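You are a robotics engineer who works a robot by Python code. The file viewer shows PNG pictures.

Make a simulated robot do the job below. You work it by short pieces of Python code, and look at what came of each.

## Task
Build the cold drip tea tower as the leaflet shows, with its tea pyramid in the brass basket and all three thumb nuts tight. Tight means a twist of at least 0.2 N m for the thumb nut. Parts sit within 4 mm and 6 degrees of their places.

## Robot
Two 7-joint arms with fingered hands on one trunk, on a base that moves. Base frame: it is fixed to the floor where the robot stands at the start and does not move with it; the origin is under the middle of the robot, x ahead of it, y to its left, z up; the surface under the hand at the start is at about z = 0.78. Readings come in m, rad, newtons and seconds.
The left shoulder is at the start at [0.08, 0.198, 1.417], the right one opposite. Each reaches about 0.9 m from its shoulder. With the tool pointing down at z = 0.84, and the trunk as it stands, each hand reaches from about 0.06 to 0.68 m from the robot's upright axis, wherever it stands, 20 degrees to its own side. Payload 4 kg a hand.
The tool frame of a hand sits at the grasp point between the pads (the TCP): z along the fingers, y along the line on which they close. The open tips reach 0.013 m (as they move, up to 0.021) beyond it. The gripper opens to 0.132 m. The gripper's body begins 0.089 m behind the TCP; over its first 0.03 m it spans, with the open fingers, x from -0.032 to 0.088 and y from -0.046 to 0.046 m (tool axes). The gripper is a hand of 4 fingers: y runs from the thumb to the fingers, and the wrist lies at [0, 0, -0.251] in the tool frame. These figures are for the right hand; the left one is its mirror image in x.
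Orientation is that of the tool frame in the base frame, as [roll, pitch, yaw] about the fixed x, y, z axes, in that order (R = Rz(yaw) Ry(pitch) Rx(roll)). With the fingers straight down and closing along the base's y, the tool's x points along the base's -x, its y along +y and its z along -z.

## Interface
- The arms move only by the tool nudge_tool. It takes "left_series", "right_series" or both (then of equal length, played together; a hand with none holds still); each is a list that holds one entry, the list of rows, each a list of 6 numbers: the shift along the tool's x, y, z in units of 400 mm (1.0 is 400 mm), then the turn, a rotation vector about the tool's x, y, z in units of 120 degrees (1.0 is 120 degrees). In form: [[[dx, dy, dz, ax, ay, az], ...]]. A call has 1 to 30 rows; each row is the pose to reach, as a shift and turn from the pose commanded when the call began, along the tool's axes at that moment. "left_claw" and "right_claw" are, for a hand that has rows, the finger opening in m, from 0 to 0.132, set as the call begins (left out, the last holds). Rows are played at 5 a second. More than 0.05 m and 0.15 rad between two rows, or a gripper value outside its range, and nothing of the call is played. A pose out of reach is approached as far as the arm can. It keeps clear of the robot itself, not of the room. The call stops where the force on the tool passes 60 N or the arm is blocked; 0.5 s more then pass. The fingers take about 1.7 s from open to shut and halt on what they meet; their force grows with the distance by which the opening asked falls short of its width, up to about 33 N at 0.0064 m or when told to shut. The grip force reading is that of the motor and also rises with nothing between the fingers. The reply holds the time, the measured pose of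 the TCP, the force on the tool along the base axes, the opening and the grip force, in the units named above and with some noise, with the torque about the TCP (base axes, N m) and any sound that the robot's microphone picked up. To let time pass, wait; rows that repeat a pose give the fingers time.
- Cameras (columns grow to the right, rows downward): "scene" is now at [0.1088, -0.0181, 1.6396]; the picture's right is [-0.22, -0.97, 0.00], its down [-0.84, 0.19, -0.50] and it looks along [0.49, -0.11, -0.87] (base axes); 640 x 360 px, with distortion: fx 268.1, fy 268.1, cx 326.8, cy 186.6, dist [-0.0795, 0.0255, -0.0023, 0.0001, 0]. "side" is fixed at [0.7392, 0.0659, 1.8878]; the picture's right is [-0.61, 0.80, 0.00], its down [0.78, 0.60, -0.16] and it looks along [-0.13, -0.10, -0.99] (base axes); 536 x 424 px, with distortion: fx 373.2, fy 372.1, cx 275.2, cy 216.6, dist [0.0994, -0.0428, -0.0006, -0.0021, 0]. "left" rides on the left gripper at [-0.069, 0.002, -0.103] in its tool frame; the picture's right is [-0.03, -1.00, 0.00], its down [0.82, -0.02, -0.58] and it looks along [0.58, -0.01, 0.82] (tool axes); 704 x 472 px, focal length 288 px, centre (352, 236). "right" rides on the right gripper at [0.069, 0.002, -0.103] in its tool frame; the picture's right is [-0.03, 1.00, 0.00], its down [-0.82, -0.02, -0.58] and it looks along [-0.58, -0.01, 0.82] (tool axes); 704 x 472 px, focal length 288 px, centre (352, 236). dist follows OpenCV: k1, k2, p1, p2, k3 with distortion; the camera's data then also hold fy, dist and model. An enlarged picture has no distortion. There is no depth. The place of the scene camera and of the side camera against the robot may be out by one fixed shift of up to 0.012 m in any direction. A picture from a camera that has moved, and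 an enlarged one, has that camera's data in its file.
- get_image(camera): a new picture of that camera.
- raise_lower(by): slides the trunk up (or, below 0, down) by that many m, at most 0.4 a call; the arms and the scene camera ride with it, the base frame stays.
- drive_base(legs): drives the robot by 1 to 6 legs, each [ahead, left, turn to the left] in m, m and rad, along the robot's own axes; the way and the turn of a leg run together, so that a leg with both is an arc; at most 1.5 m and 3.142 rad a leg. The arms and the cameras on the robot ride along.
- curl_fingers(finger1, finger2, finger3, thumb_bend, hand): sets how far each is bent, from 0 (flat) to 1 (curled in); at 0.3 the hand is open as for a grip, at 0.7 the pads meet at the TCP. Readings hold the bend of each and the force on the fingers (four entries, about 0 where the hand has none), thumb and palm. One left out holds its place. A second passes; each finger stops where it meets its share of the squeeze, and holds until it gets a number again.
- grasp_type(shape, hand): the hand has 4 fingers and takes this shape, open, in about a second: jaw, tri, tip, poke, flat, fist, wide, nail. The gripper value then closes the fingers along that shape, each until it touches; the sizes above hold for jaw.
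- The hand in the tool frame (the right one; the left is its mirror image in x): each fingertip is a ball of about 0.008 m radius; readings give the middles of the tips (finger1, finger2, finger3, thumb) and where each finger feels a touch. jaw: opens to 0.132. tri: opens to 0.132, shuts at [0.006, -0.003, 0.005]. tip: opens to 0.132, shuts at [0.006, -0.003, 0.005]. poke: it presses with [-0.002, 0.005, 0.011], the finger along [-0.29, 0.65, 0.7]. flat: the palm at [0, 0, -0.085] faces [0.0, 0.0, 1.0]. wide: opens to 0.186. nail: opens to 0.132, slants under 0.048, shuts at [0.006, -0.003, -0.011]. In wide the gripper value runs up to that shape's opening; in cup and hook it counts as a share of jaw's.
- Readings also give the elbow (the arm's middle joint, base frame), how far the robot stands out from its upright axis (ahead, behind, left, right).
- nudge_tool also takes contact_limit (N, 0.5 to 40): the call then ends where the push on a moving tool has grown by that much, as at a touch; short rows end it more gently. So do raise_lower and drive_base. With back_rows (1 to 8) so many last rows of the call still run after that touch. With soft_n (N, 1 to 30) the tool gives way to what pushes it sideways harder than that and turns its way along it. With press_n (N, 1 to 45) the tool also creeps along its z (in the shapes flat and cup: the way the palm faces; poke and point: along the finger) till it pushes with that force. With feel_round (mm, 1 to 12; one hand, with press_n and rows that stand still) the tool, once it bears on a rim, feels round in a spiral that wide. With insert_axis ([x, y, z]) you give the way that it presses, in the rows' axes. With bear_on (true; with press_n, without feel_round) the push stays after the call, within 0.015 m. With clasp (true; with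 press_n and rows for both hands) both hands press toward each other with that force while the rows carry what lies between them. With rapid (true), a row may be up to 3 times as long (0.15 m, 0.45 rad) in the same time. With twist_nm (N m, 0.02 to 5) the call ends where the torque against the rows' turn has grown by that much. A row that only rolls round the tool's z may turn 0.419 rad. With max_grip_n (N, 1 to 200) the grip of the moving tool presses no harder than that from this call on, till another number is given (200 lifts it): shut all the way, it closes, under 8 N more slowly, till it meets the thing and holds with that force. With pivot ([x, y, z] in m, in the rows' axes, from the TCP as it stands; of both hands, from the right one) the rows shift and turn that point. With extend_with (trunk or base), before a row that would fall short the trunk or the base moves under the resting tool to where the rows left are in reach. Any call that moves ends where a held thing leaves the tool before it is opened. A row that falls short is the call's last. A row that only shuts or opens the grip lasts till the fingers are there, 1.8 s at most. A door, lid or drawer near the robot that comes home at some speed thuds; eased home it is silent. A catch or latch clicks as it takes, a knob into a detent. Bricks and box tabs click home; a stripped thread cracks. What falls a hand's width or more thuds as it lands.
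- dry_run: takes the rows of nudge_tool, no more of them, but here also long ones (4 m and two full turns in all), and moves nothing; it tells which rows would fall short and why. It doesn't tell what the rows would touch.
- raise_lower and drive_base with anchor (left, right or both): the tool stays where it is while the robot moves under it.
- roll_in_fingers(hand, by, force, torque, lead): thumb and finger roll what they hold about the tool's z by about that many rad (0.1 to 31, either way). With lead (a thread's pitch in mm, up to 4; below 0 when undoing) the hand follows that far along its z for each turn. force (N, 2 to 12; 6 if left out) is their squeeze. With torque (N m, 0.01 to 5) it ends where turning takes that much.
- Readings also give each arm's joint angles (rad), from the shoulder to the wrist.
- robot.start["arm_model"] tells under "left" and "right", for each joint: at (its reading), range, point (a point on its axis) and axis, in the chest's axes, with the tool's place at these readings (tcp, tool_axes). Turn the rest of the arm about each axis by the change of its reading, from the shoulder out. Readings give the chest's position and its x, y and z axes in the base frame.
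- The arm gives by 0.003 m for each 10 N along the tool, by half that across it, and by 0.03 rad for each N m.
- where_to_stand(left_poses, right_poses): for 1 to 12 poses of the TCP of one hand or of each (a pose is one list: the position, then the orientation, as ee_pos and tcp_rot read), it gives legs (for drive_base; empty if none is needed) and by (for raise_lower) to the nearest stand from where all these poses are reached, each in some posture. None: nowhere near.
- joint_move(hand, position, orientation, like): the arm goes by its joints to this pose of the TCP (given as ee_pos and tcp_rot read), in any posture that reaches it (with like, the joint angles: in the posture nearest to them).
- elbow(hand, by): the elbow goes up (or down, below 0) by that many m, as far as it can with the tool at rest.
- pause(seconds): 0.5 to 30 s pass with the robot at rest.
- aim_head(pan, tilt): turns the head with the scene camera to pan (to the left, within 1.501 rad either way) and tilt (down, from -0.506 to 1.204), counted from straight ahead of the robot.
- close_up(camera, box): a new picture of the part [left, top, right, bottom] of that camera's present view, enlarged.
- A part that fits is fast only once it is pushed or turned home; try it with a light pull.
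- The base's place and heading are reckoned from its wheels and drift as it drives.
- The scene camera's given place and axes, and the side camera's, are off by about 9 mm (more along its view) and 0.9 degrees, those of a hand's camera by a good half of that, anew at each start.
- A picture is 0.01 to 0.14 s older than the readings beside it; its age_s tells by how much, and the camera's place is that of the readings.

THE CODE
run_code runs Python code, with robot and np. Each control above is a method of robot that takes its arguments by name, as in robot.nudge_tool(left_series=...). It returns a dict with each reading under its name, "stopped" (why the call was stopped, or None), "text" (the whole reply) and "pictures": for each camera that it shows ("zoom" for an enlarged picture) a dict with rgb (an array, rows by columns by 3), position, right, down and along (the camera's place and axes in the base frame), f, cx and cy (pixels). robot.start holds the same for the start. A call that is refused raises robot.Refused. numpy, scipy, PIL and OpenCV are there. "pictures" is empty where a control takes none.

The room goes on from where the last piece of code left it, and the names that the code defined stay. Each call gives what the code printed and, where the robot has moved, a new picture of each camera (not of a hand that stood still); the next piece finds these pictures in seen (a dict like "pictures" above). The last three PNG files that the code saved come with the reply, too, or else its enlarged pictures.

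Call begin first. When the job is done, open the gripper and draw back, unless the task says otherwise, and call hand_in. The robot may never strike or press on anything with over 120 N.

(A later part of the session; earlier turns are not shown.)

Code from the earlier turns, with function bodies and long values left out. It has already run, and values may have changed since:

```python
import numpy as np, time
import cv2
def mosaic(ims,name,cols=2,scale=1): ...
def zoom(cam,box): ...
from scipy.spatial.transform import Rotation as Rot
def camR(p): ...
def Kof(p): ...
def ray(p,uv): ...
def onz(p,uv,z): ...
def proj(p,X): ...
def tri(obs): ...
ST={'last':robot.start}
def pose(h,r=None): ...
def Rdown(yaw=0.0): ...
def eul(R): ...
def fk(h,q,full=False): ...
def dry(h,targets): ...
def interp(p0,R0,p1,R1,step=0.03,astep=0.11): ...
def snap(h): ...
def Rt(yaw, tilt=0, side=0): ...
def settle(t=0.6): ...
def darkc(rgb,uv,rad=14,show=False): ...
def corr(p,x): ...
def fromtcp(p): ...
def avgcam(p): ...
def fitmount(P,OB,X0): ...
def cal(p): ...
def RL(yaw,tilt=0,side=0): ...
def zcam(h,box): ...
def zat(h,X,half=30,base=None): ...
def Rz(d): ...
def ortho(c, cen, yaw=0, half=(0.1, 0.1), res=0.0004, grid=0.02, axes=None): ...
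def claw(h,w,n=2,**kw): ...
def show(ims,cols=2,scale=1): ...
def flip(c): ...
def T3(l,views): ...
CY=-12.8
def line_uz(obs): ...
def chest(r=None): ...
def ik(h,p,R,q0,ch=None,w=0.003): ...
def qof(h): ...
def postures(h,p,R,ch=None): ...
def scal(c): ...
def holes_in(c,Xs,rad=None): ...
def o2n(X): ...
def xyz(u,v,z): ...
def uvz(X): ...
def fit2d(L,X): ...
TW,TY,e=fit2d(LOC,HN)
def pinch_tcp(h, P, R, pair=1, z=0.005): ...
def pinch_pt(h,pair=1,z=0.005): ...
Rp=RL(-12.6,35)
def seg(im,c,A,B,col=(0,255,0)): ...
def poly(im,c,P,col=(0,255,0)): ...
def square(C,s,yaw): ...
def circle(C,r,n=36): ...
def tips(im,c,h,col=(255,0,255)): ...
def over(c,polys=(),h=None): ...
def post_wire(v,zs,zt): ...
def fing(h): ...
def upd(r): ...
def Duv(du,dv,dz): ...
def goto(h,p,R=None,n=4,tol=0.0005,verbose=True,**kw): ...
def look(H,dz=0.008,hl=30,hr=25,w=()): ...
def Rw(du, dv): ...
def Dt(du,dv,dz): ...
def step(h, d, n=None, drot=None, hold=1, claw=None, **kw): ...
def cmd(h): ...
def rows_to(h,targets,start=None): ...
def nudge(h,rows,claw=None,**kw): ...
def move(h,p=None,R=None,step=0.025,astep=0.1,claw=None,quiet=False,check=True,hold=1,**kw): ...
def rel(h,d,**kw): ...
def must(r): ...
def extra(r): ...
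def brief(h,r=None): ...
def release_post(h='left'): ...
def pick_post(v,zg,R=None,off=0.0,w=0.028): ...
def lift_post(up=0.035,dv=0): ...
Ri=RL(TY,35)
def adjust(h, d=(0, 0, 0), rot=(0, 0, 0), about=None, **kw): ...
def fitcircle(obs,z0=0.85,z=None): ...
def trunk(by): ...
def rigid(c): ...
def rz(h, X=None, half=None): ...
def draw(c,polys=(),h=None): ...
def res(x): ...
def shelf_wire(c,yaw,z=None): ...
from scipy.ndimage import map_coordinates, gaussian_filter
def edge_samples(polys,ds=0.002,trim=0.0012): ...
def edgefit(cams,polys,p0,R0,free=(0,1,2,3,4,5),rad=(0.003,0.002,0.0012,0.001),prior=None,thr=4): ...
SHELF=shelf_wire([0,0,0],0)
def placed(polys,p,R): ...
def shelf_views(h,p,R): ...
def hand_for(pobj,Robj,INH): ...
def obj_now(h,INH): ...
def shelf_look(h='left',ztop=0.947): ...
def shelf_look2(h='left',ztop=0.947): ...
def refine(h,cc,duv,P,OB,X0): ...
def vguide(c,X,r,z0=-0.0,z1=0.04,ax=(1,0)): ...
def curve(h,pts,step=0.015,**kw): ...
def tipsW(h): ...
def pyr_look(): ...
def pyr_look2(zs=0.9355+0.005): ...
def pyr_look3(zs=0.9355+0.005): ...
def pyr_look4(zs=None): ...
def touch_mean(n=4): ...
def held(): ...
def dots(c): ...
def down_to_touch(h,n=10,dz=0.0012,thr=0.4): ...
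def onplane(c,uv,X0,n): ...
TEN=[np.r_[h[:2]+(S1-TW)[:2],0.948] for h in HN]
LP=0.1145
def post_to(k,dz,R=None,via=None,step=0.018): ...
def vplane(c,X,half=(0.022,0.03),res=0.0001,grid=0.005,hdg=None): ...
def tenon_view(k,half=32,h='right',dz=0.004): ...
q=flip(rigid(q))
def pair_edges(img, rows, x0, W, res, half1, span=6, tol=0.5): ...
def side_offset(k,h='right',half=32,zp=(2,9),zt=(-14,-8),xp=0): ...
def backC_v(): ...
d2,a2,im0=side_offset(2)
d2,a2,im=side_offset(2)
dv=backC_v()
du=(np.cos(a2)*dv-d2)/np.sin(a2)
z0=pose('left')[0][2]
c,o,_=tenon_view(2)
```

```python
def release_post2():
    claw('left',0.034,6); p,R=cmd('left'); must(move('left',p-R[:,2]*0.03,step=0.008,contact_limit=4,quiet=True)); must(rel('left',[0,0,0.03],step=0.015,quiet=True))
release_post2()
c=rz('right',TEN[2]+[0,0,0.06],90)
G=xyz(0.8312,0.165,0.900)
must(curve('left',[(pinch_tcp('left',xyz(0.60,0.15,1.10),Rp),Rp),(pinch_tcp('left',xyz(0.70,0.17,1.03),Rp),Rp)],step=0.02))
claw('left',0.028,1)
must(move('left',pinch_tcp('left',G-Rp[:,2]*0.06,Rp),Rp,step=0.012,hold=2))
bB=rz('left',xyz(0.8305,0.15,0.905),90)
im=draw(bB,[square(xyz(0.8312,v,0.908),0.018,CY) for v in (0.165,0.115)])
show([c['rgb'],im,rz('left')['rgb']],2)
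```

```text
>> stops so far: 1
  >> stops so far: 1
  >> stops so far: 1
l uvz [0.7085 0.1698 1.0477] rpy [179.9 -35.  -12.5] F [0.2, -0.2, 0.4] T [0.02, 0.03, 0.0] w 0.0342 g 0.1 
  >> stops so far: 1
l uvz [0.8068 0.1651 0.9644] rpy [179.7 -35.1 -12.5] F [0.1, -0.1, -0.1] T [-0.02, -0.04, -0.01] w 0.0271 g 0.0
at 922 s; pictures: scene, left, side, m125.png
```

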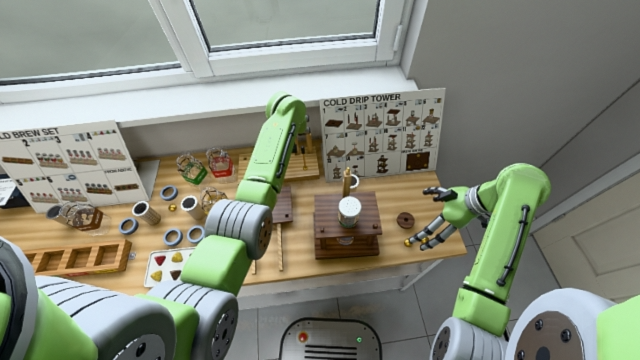

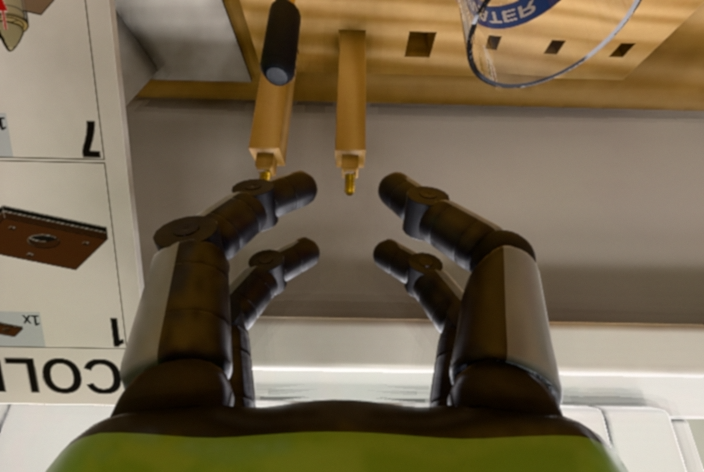

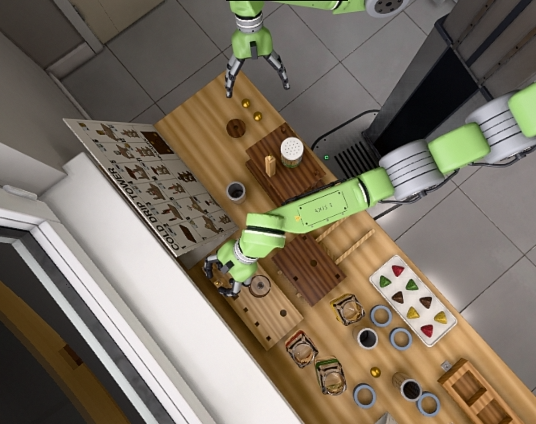

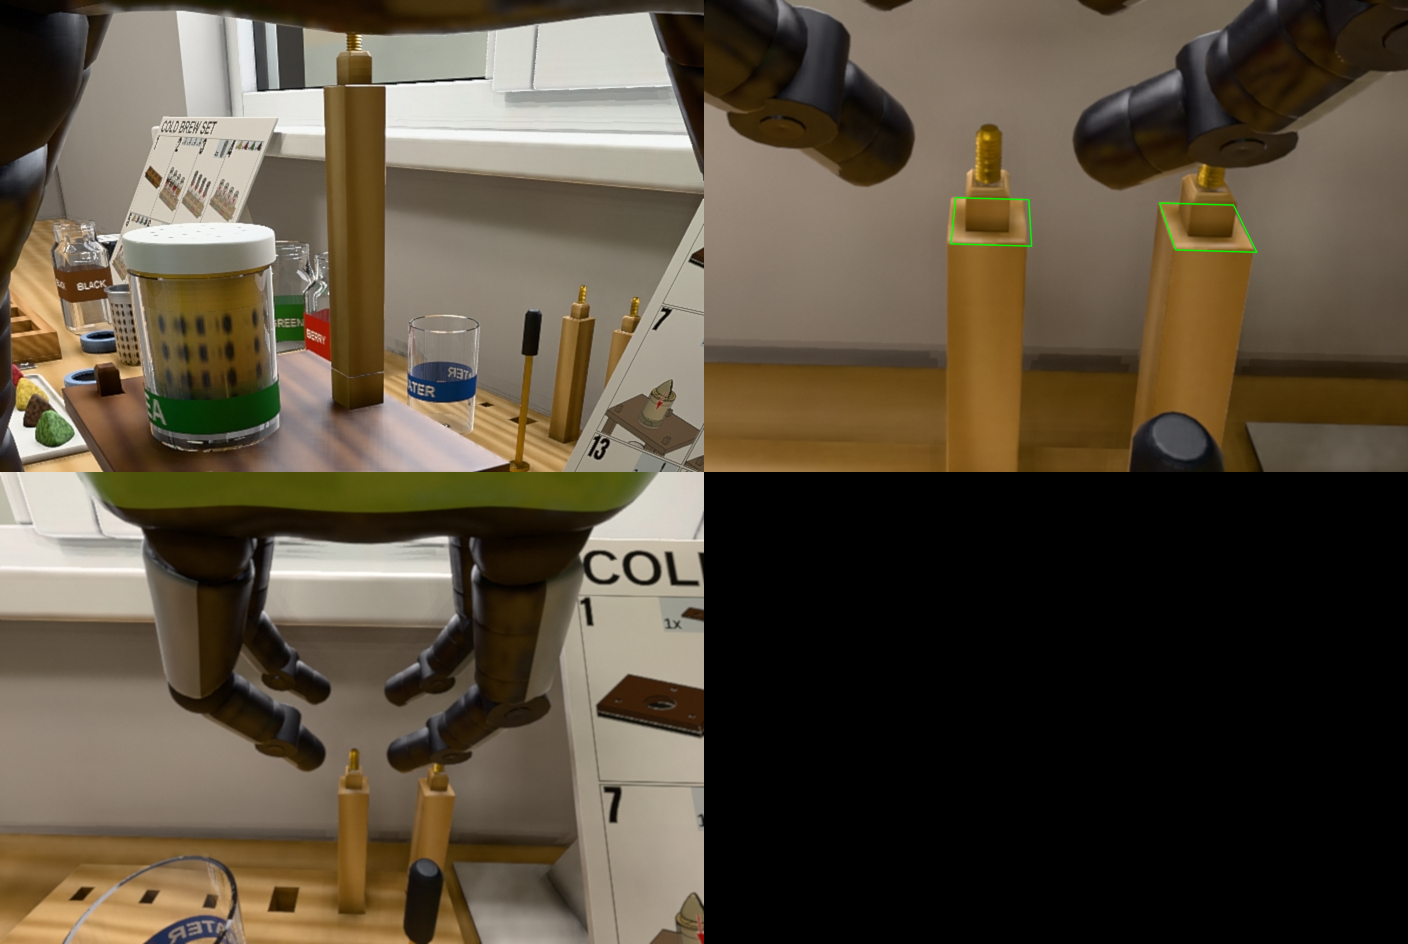

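```python
def extra(r):
    for l in r['text'].split('\n'):
        if any(w in l.lower() for w in ('sound','heard','thud','click','out of reach','short')): print('  >>',l[:200])
G=xyz(0.8312,0.1655,0.900)
must(move('left',pinch_tcp('left',G,Rp),Rp,step=0.008,contact_limit=4,hold=2)); print('pinch at',uvz(pinch_pt('left')))
a=rz('left')
claw('left',0.008,4,max_grip_n=20); fing('left'); brief('left')
b=rz('left',G,90)
assert 0.011<ST['last']['left_grip_width']<0.02
must(rel('left',Duv(0,0,0.035),step=0.006,contact_limit=8))
must(rel('left',Duv(-0.024,0.005,0.010),step=0.01,quiet=True)); must(rel('left',Duv(0,0.02,0.115),step=0.02,quiet=True))
must(rel('left',Duv(-0.13,0.02,0.015)))
show([a['rgb'],b['rgb']],2)
```

```text
l uvz [0.8427 0.1658 0.9134] rpy [179.7 -35.1 -12.5] F [1.0, -0.3, -0.5] T [0.01, 0.02, -0.01] w 0.0271 g 0.0 
pinch at [0.8308 0.1657 0.899 ]
   w 0.0128 g 20.1 ff [18.8, 0.0, 0.1, 0.0, 18.6, 0.0] tips [[-0.0184, 0.0136, 0.0047], [0.0183, 0.0051, 0.0024], [0.018, -0.0045, 0.0018], [-0.018, -0.0144, 0.0047]] [('left_touch', [[-0.0183, 0.0084, 0.005], None, None, [-0.0182, -0.0088, 0.005]])]
l uvz [0.8427 0.1658 0.9134] rpy [179.7 -35.1 -12.5] F [0.3, -0.3, 0.7] T [-0.04, -0.02, 0.0] w 0.0128 g 20.1 
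l uvz [0.844  0.1632 0.9498] rpy [179.7 -35.1 -12.5] F [0.1, -0.4, 0.0] T [0.01, -0.02, 0.01] w 0.0129 g 20.2 
l uvz [0.6906 0.2101 1.0883] rpy [179.7 -35.1 -12.5] F [0.7, 0.3, -0.4] T [-0.02, 0.02, -0.01] w 0.0116 g 18.8
at 933 s; pictures: scene, left, side, m126.png
```

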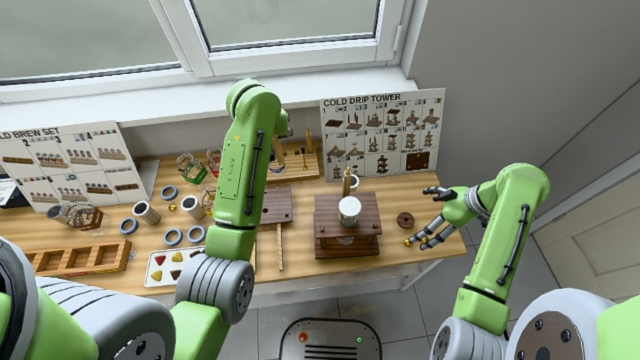

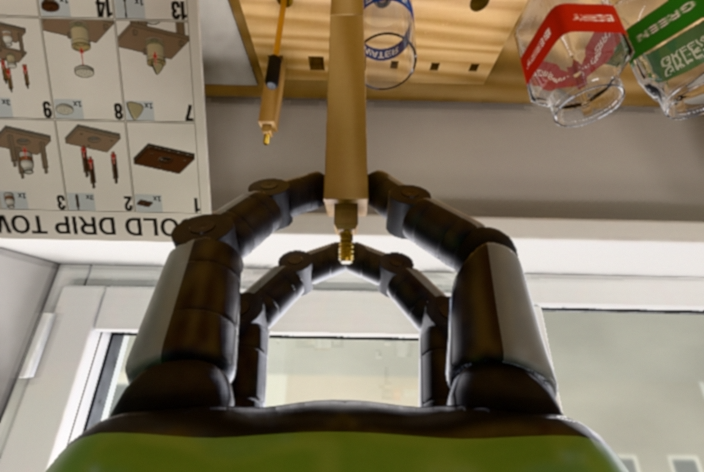

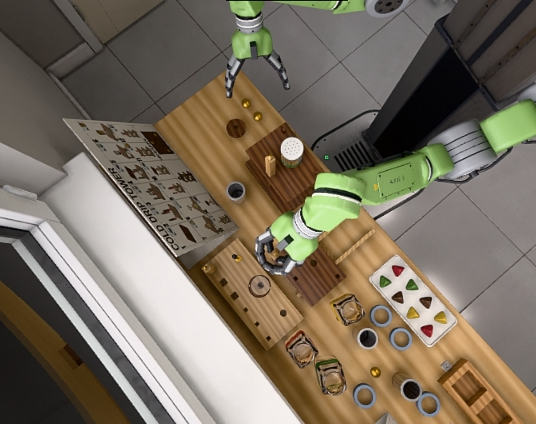

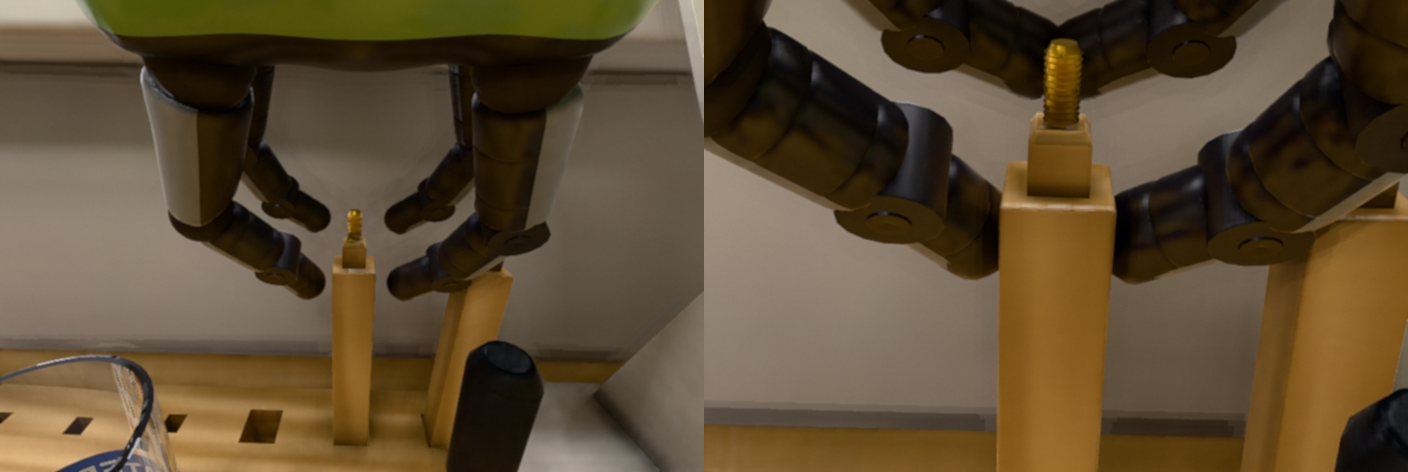

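```python
def extra(r):
    known=('time_s','left_','right_','trunk travel','robot x','stands out','chest ','head pan','at ','left joints allow','right joints allow','stopped in row','stops so far')
    ls=[l for l in r['text'].split('\n') if not l.startswith(known)]
    if ls: print('  >>',' | '.join(ls))
must(curve('right',[(xyz(0.47,-0.19,0.985),Rt(CY+85,25))],step=0.015))
via=[xyz(0.52,0.20,0.975+LP),xyz(0.425,0.15,0.972+LP),xyz(0.420,0.0,0.968+LP)]
post_to(0,0.012,via=via,step=0.015)
post_to(0,0.005,step=0.004); settle()
d,a,im=side_offset(0)
show([rz('right')['rgb'],im,rz('left')['rgb']],2)
```

```text
r uvz [ 0.4676 -0.1887  0.987 ] rpy [ 179.9   25.  -107.8] F [0.2, 0.1, -0.1] T [-0.02, 0.01, 0.0] w 0.1317 g 0.0 
l uvz [ 0.4515 -0.0357  1.09  ] rpy [-179.7  -35.1  -16. ] F [0.9, 0.1, 0.2] T [-0.01, 0.0, 0.0] w 0.0116 g 18.3 
l uvz [ 0.4511 -0.0356  1.0809] rpy [-179.6  -35.1  -16.2] F [-0.6, -0.8, -0.6] T [-0.03, 0.0, 0.01] w 0.0116 g 18.3 
view 96.7: post-tenon -0.55 (tenon -2.25 w 10.9, post w 19.9)
at 946 s; pictures: scene, right, left, side, m127.png
```

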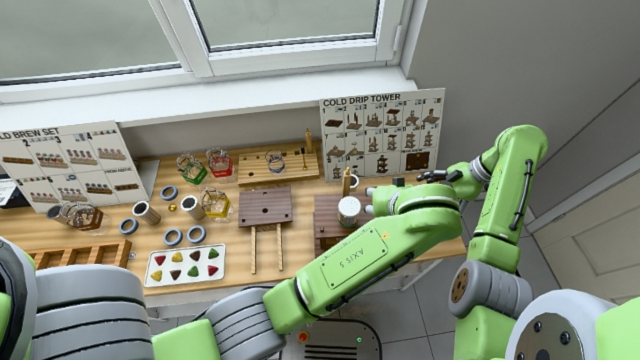

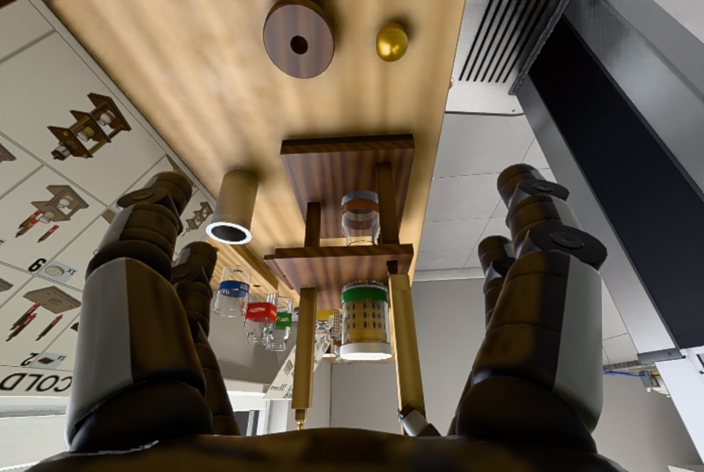

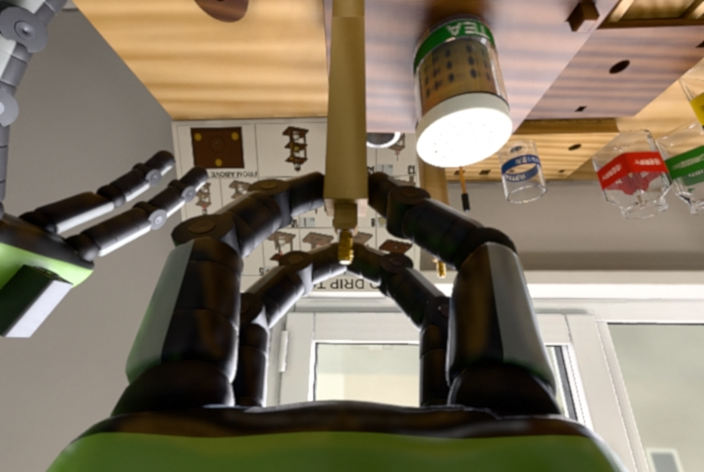

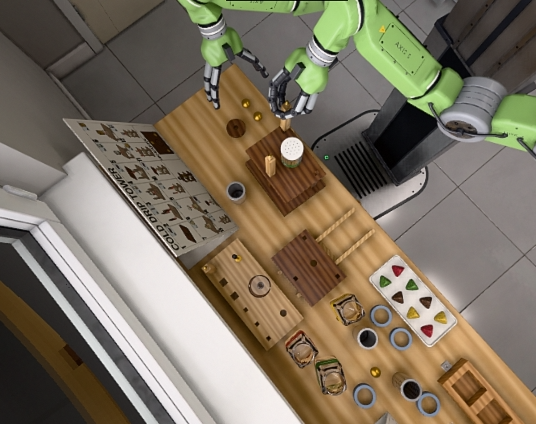

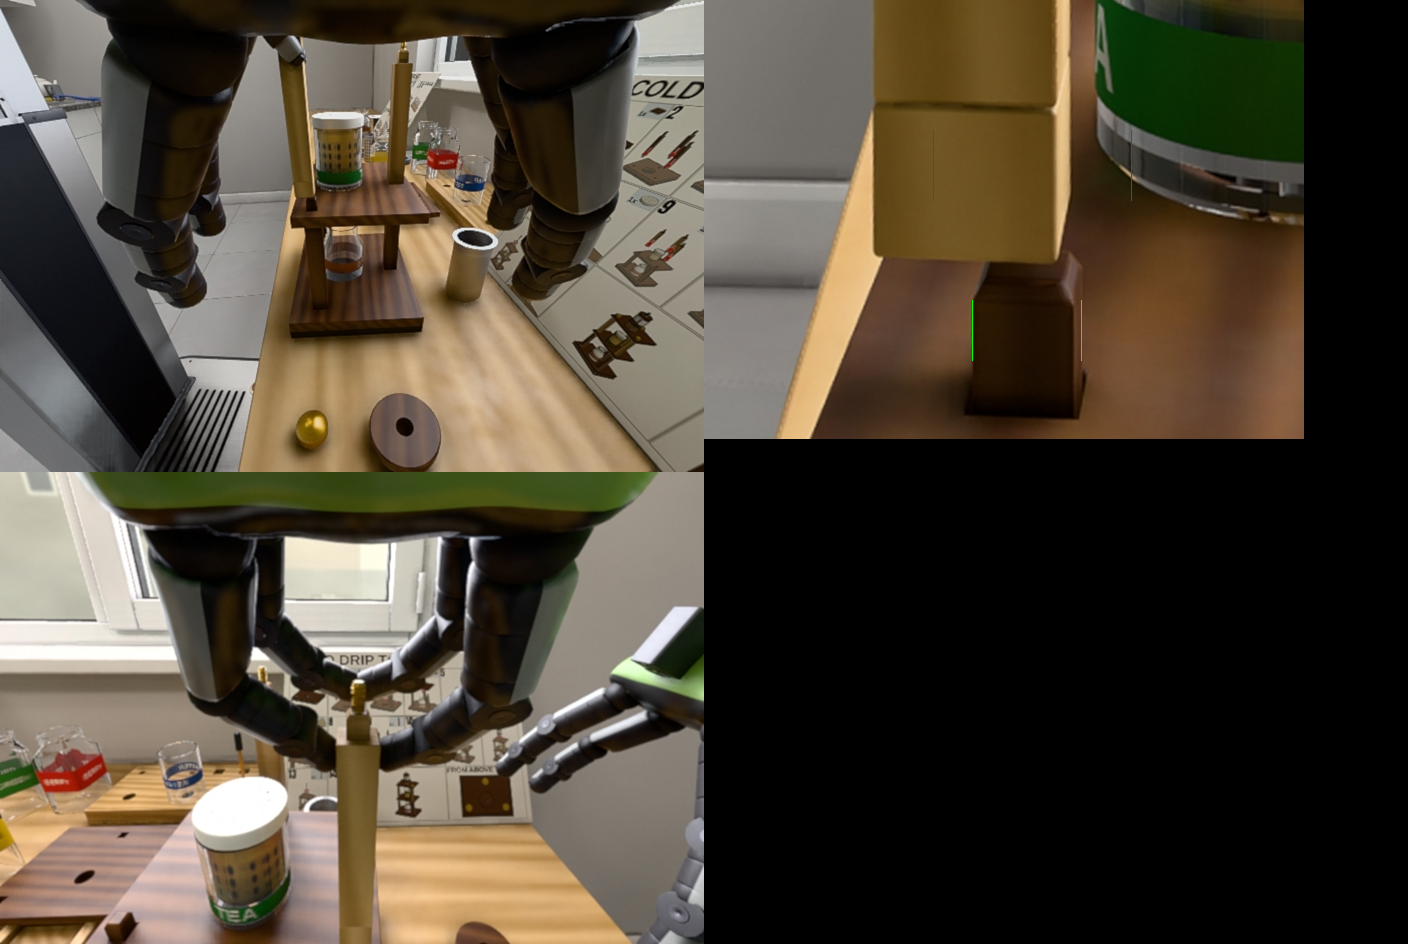

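```python
def side_offset(k,h='right',half=32,zp=(2,9),zt=(-14,-8),xp=0,span=8):
    X=TEN[k]+[0,0,0.004]; c=rz(h,X,half); o,left,ang=vplane(c,X,grid=0); a=np.radians(ang); s=abs(np.cos(a))+abs(np.sin(a))
    row=lambda z:(int((22-z[1])*10),int((22-z[0])*10))
    mt,wt=pair_edges(o,row(zt),0,10*s,0.1,30,span=4); mp,wp=pair_edges(o,row(zp),mt+xp,18*s,0.1,30,span=span)
    im=o.copy()
    for m,w,z,col in((mt,wt,zt,(0,255,0)),(mp,wp,zp,(255,0,0))):
        for e in(m-w/2,m+w/2): cv2.line(im,(int(round((30-e)*10)),row(z)[0]),(int(round((30-e)*10)),row(z)[1]),col,1)
    print('view %.1f: post-tenon %.2f (tenon %.2f w %.1f, post w %.1f)'%(ang,mp-mt,mt,wt,wp))
    return mp-mt,a,im
def front_view(k,box=(262,0,442,121)):
    q=dict(zoom('left',list(box))); q['hand']='left'; q=flip(rigid(q))
    top=ortho(q,np.r_[TEN[k][:2],0.935],TY,half=(0.03,0.035),res=0.0001,grid=0.005)
    fr=ortho(q,TEN[k]+Dt(-0.005,0,0),0,half=(0.03,0.035),res=0.0001,grid=0.005,axes=(np.array([0,0,1.]),Dt(0,1,0)))
    print('camera lateral',np.dot(q['position']-TEN[k],Dt(0,1,0)).round(4))
    return q,top,fr
adjust('left',(-14,-32,2),step=0.008); settle()
q,top,fr=front_view(0,(300,0,480,121))
show([q['rgb'],top,fr],2)
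```

```text
l uvz [ 0.4357 -0.0676  1.0823] rpy [-179.7  -35.1  -16.2] F [-0.6, 0.0, -2.0] T [0.01, 0.03, 0.01] w 0.0116 g 18.2 
camera lateral -0.031
at 948 s; pictures: scene, left, side, m128.png
```

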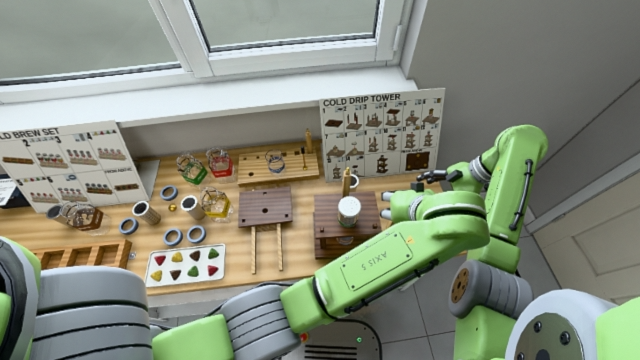

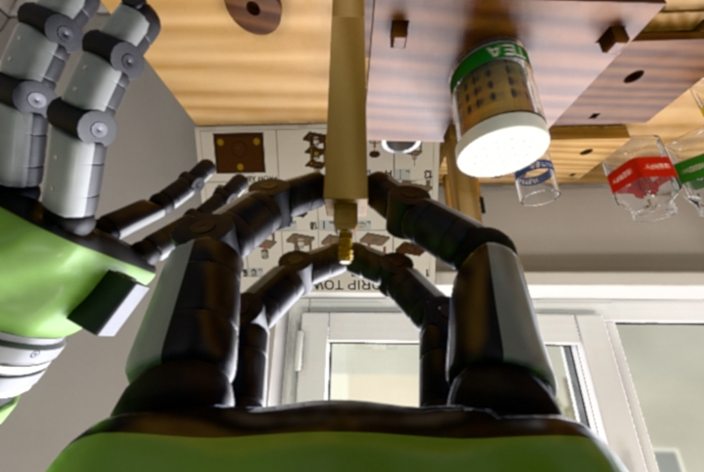

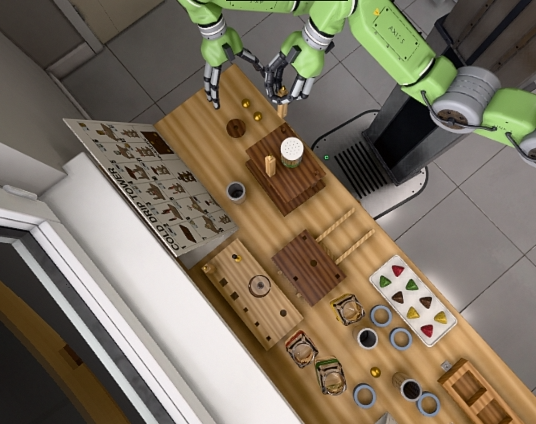

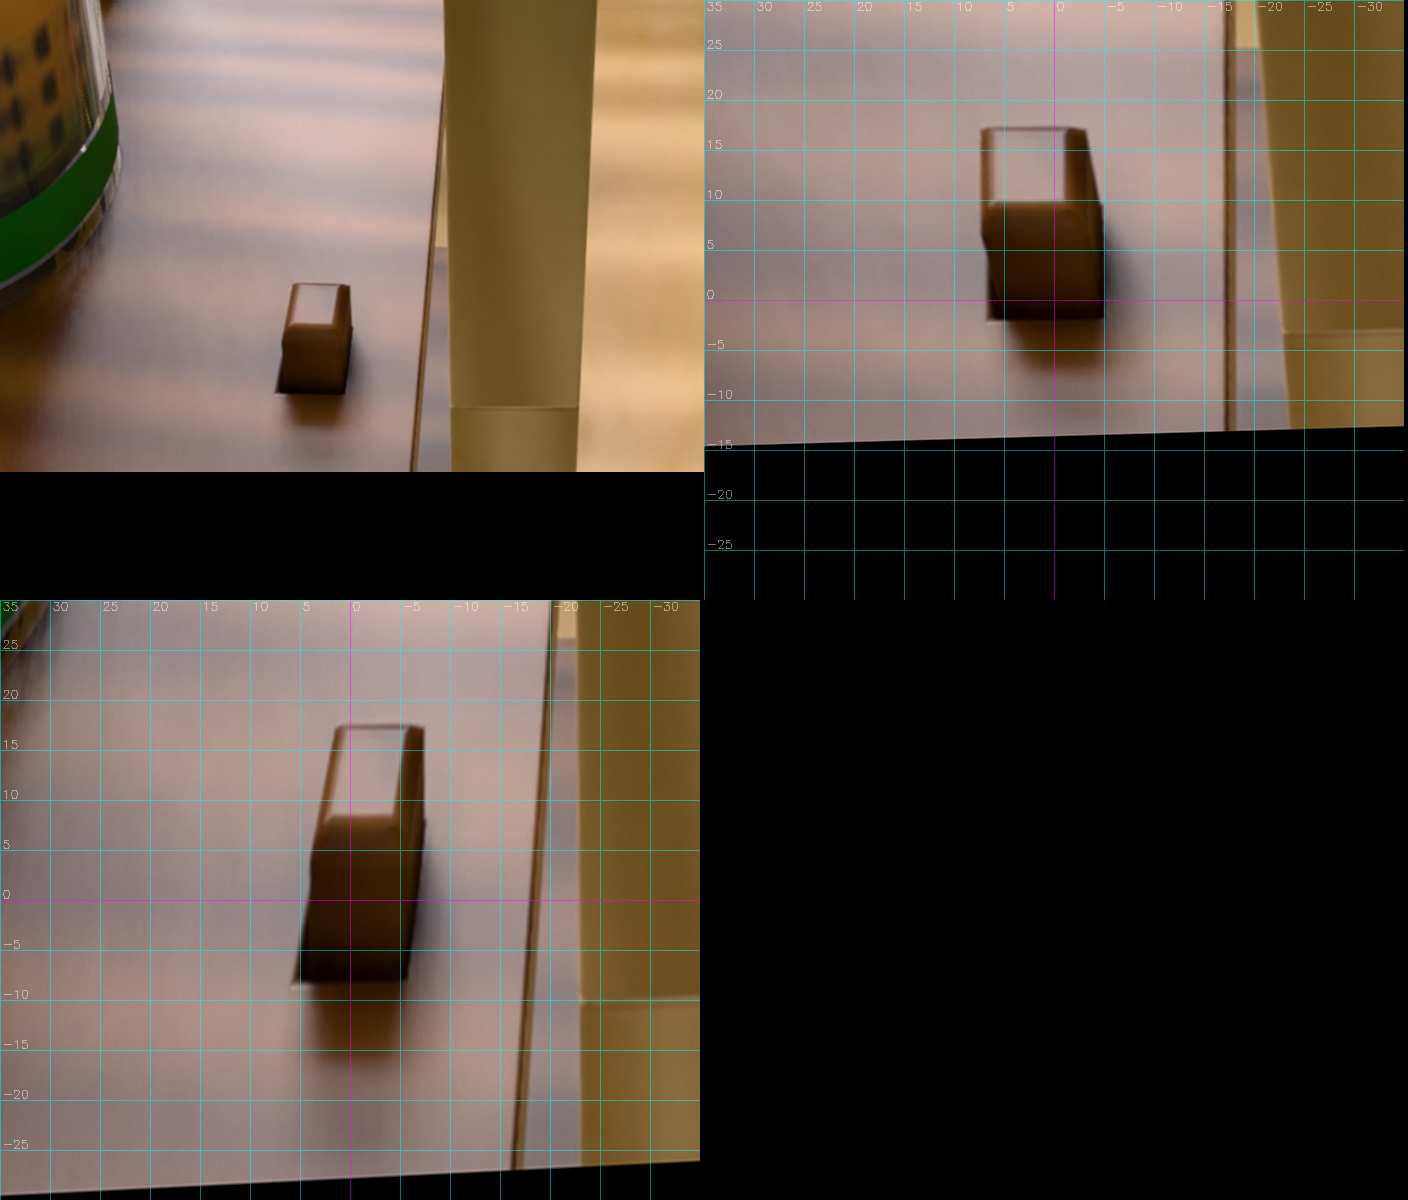

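```python
def single_edge(img,rows,x0,res,half1,span=3):
    g=gaussian_filter(img[rows[0]:rows[1]].astype(float),(2,1.5,0)); d=np.linalg.norm(g[:,2:]-g[:,:-2],axis=2); pr=np.r_[0,np.mean(d,0),0]
    xs=half1-res*np.arange(len(pr)); m=np.abs(xs-x0)<span; return xs[m][np.argmax(pr[m])]
def front_v(k,dist):
    # dist: signed lateral place of the shelf's edge from the tenon's middle
    q=dict(zoom('left',[262,0,442,121])); q['hand']='left'; q=flip(rigid(q))
    top=ortho(q,np.r_[TEN[k][:2],0.935]+Dt(0.02,0,0),TY,half=(0.015,0.03),res=0.0001,grid=0)
    fr=ortho(q,TEN[k]+Dt(-0.009,0,0.025),0,half=(0.015,0.03),res=0.0001,grid=0,axes=(np.array([0,0,1.]),Dt(0,1,0)))
    e=single_edge(top,(50,250),dist,0.1,30,span=3); mp,wp=pair_edges(fr,(100,250),0,18,0.1,30,span=6,tol=1.0)
    cv2.line(top,(int(round((30-e)*10)),50),(int(round((30-e)*10)),150),(0,255,0),1)
    for x in(mp-wp/2,mp+wp/2): cv2.line(fr,(int(round((30-x)*10)),100),(int(round((30-x)*10)),170),(255,0,0),1)
    dv=mp-(e-dist); print('left cam: edge %.2f, post %.2f w %.1f -> dv %.2f'%(e,mp,wp,dv)); return dv,[top,fr]
adjust('left',(19.3,32,0),step=0.008); adjust('left',(0,0,-2)); settle()
d,a,im=side_offset(0); dv,ims=front_v(0,-17.4); du=(np.cos(a)*dv-d)/np.sin(a); print('du,dv',du,dv)
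show([im]+ims,2)
```

```text
l uvz [ 0.4569 -0.0378  1.0844] rpy [-179.6  -35.1  -16.2] F [0.2, -0.2, -1.1] T [0.0, -0.02, -0.02] w 0.0116 g 18.1 
l uvz [ 0.4571 -0.0383  1.0818] rpy [-179.6  -35.1  -16.2] F [-0.4, -0.5, -0.6] T [-0.01, 0.04, 0.0] w 0.0116 g 18.2 
view 96.7: post-tenon -0.05 (tenon -2.25 w 10.9, post w 19.5)
left cam: edge -16.30, post -1.30 w 17.0 -> dv -2.40
du,dv 0.3307664786959806 -2.400000000000011
at 952 s; pictures: scene, left, side, m129.png
```

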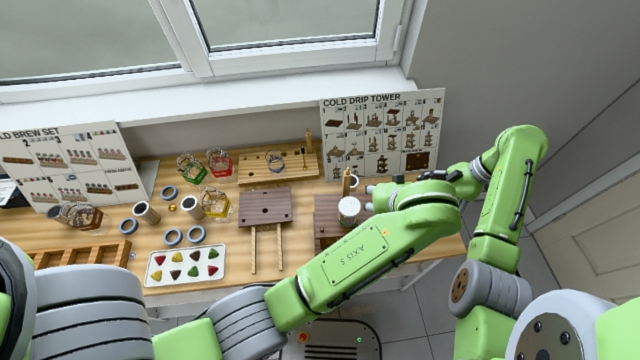

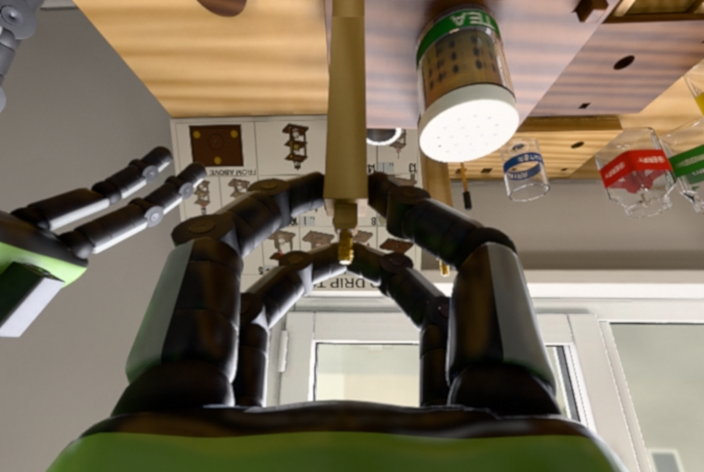

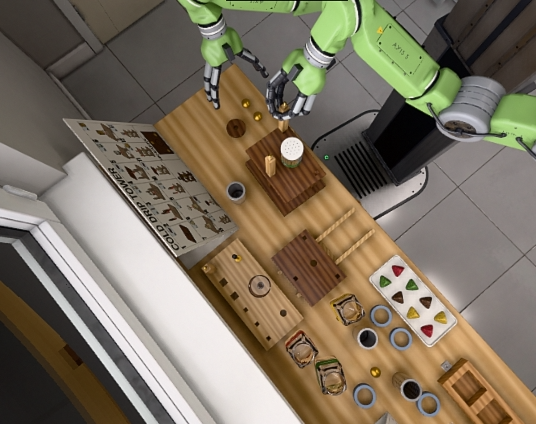

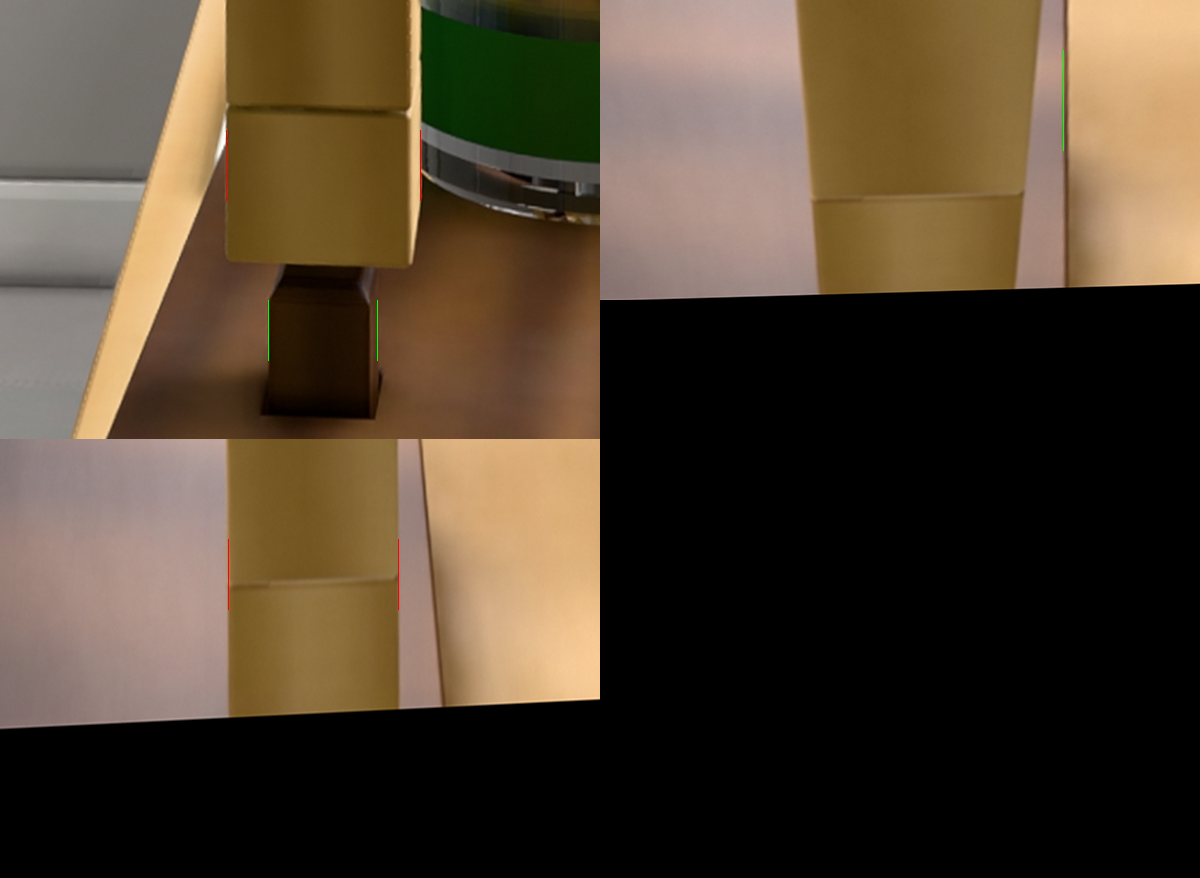

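```python
def bottom_pt():
    p,R=cmd('left'); return p+R@np.array([-0.018,0,0.005])-[0,0,LP]
adjust('left',(-0.3,2.4,0),(0,0,-0.8),about=bottom_pt()); settle()
for it in range(4):
    d,a,im=side_offset(0); dv,ims=front_v(0,-17.4); du=(np.cos(a)*dv-d)/np.sin(a); print('du,dv',round(du,2),round(dv,2))
    if max(abs(du),abs(dv))<0.4: break
    adjust('left',(-du,-dv,0),quiet=True); settle()
z0=pose('left')[0][2]
if max(abs(du),abs(dv))<0.4:
    r=rel('left',[0,0,-0.022],step=0.0013,hold=1,check=False,contact_limit=4); print('went down',round((z0-pose('left')[0][2])*1000,1))
c,o,_=tenon_view(0)
show([im,o],2)
```

```text
l uvz [ 0.4576 -0.0354  1.082 ] rpy [179.9 -35.  -16.7] F [-0.7, -0.3, -0.7] T [-0.03, -0.03, -0.01] w 0.0116 g 18.1 
view 96.7: post-tenon -0.30 (tenon -2.25 w 10.9, post w 19.5)
left cam: edge -15.80, post 1.25 w 17.1 -> dv -0.35
du,dv 0.34 -0.35
l uvz [ 0.4564 -0.0369  1.0638] rpy [179.9 -34.8 -16.7] F [0.6, 0.0, 0.8] T [0.04, 0.0, -0.05] w 0.0117 g 19.2 STOP stopped in row 17 (left hand): the force on the tool changed by as much as 
went down 18.3
view heading in tower axes 96.7 dist 0.283
at 957 s; pictures: scene, left, side, m130.png
```

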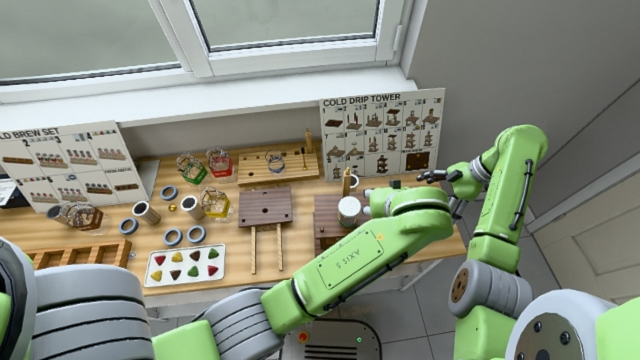

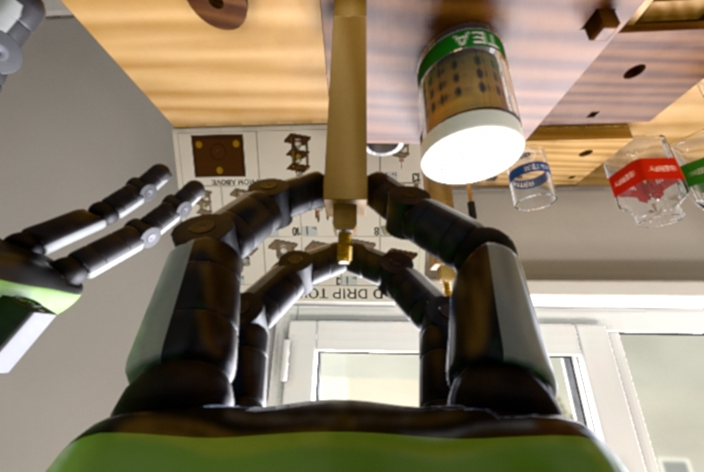

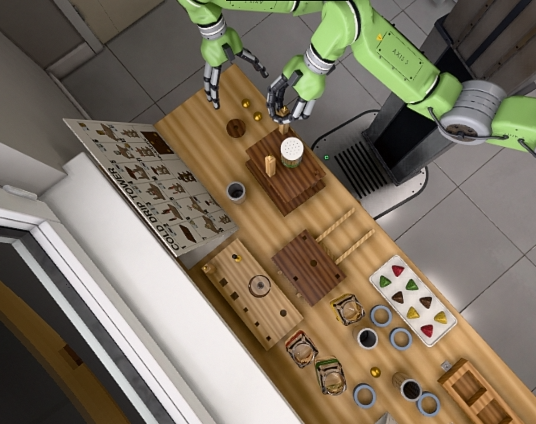

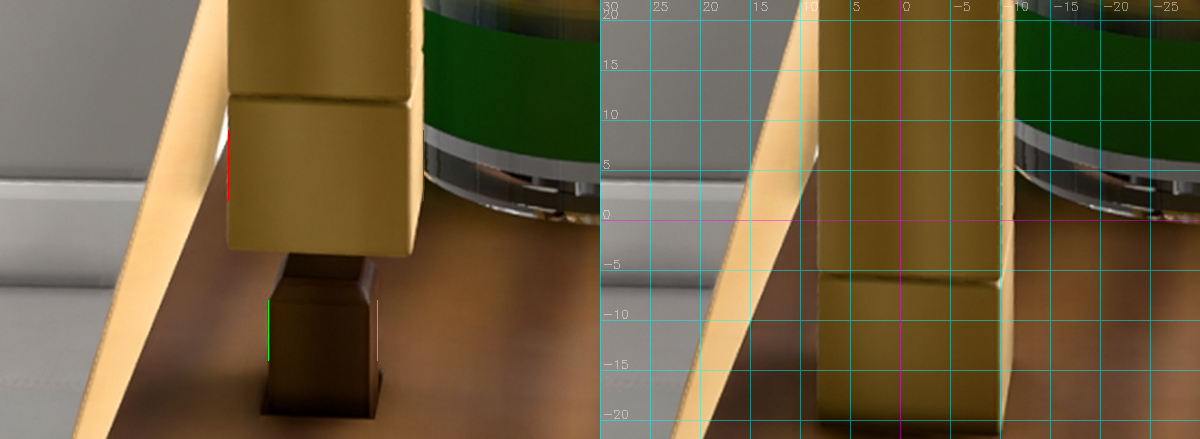

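```python
release_post2()
c=rz('right',TEN[0]+[0,0,0.05],110)
Rl=Rot.from_rotvec(Rz(CY)@np.radians([-14,0,0])).as_matrix()@Rp     # top of the hand leans to the left
print('tool z in uv',(Rz(CY).T@Rl[:,2]).round(3))
G=xyz(0.8312,0.115,0.900)
must(curve('left',[(pinch_tcp('left',xyz(0.44,0.12,1.11),Ri),Ri),(pinch_tcp('left',xyz(0.55,0.22,1.09),Rp),Rp),(pinch_tcp('left',xyz(0.70,0.18,1.02),Rl),Rl)],step=0.02))
claw('left',0.026,1)
must(move('left',pinch_tcp('left',G-Rl[:,2]*0.065+Duv(0,0.02,0),Rl),Rl,step=0.012,hold=2,contact_limit=5))
bB=rz('left',xyz(0.8305,0.115,0.905),90)
im=draw(bB,[square(xyz(0.8312,v,0.908),0.018,CY) for v in (0.115,)])
show([c['rgb'],im,rz('left')['rgb'],zoom('side',[170,215,290,310])['rgb']],2)
```

```text
tool z in uv [ 0.574 -0.196 -0.795]
l uvz [0.7117 0.1844 1.0345] rpy [163.5 -34.   -3. ] F [-0.1, -0.6, 0.9] T [0.0, 0.0, 0.0] w 0.035 g 0.0 
l uvz [0.8048 0.1512 0.9663] rpy [162.9 -33.9  -2.9] F [0.2, 0.3, -0.2] T [0.0, -0.01, -0.01] w 0.0268 g 0.0
at 975 s; pictures: scene, left, side, m131.png
```

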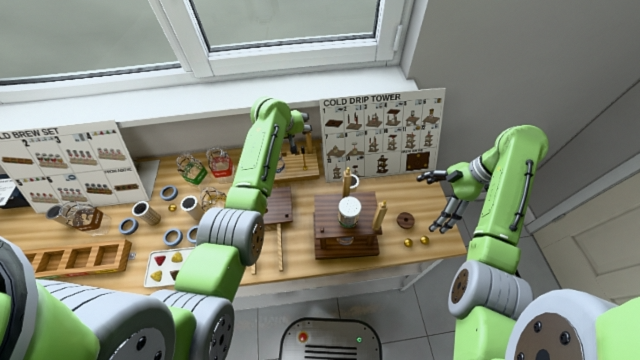

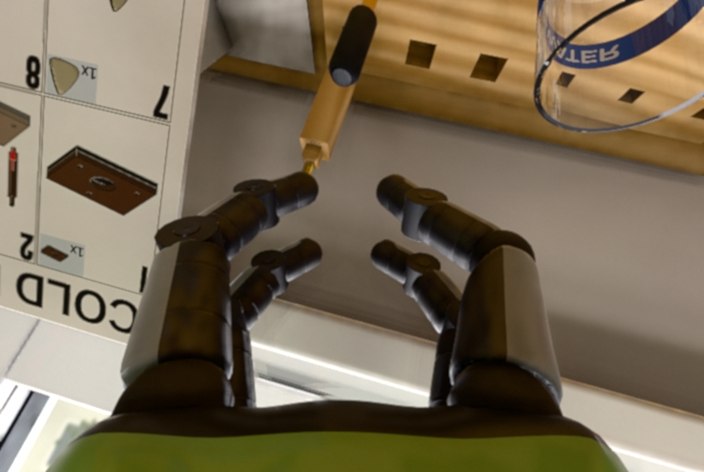

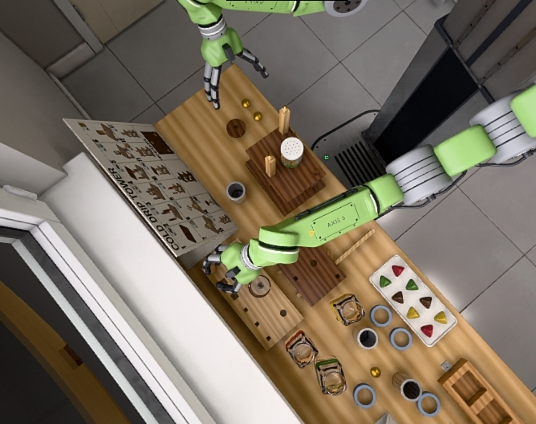

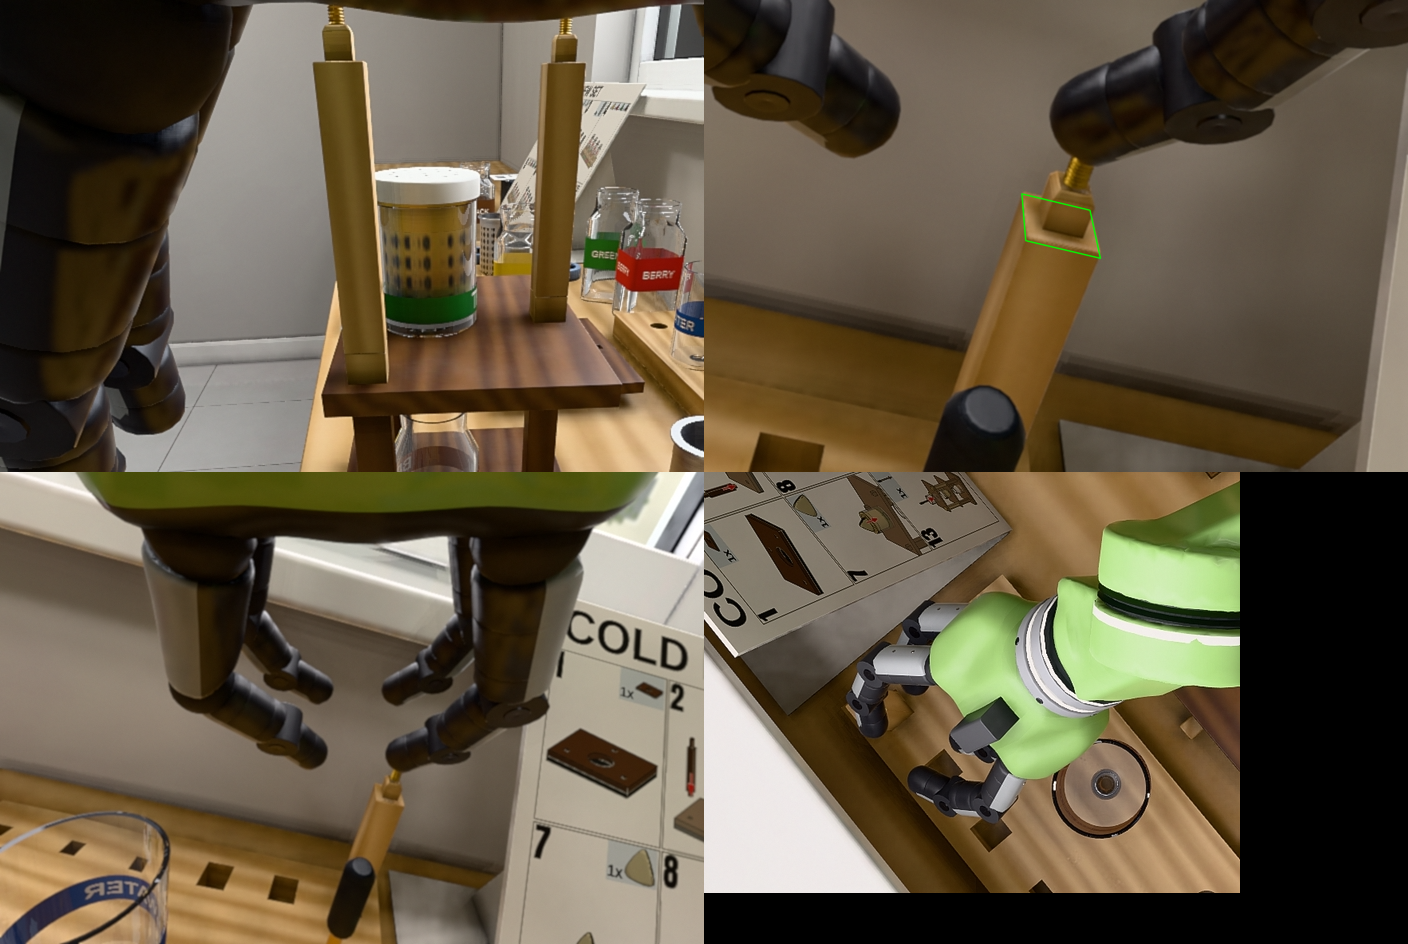

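```python
c=rz('left'); p,R=cmd('left')
def tool_pt(c,uv,x):
    X=onplane(c,uv,p+R@np.array([x,0,0]),R[:,0]); return (R.T@(X-p)).round(4)
for nm,uv,x in [('near knuckle',(549,238),-0.018),('near prox',(583,100),-0.018),('near distal knuckle',(478,280),-0.018),('thumb knuckle',(170,222),-0.018),('thumb prox',(143,80),-0.018)]:
    print(nm,tool_pt(c,uv,x))
im=c['rgb'].copy(); seg(im,c,xyz(0.697+0.151*0.3,0.069,0.783+0.26*0.3),xyz(0.848,0.069,1.043))
E=np.array([xyz(0.697+0.151*s,0.069,0.783+0.26*s) for s in np.linspace(0,1,60)])
S=[]
for x in(-0.018,0.018):
    for (y,z,r_) in [(0.021,0.005,0.008),(0.034,-0.014,0.010),(0.040,-0.028,0.010),(0.046,-0.043,0.012),(0.041,-0.066,0.012),(0.036,-0.089,0.013),(0.033,-0.115,0.016)]: S.append((np.array([x,y,z]),r_))
for yaw,lean in[(0,14),(0,18),(0,22),(-10,14),(-15,10),(-12,16)]:
    Rx_=Rot.from_rotvec(Rz(CY)@np.radians([-lean,0,0])).as_matrix()@Rz(yaw)@Rp; out=[]
    for back,up in[(0,0),(0.02,0),(0.04,0),(0,0.02),(0,0.035)]:
        t=pinch_tcp('left',G-Rx_[:,2]*back+[0,0,up],Rx_)
        out.append(min(np.min(np.linalg.norm(E-(t+Rx_@s_),axis=1))-r_ for s_,r_ in S))
    print(yaw,lean,(np.array(out)*1000).round(1))
show([im],1)
```

```text
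near knuckle [-0.018   0.0648 -0.0329]
near prox [-0.018   0.0441 -0.0816]
near distal knuckle [-0.018   0.053   0.0003]
thumb knuckle [-0.018  -0.0624 -0.0374]
thumb prox [-0.018  -0.0432 -0.0843]
0 14 [ 2.   5.5 14.5 -1.   2.1]
0 18 [ 4.3 10.  18.6  2.8  5.5]
0 22 [ 7.4 14.6 22.7  6.4  9.3]
-10 14 [ 4.5 10.2 19.5  5.7  4.2]
-15 10 [ 4.1  6.1 15.6  1.2  0.6]
-12 16 [ 7.2 13.8 23.3  7.7  7. ]
at 975 s; pictures: m132.png
```

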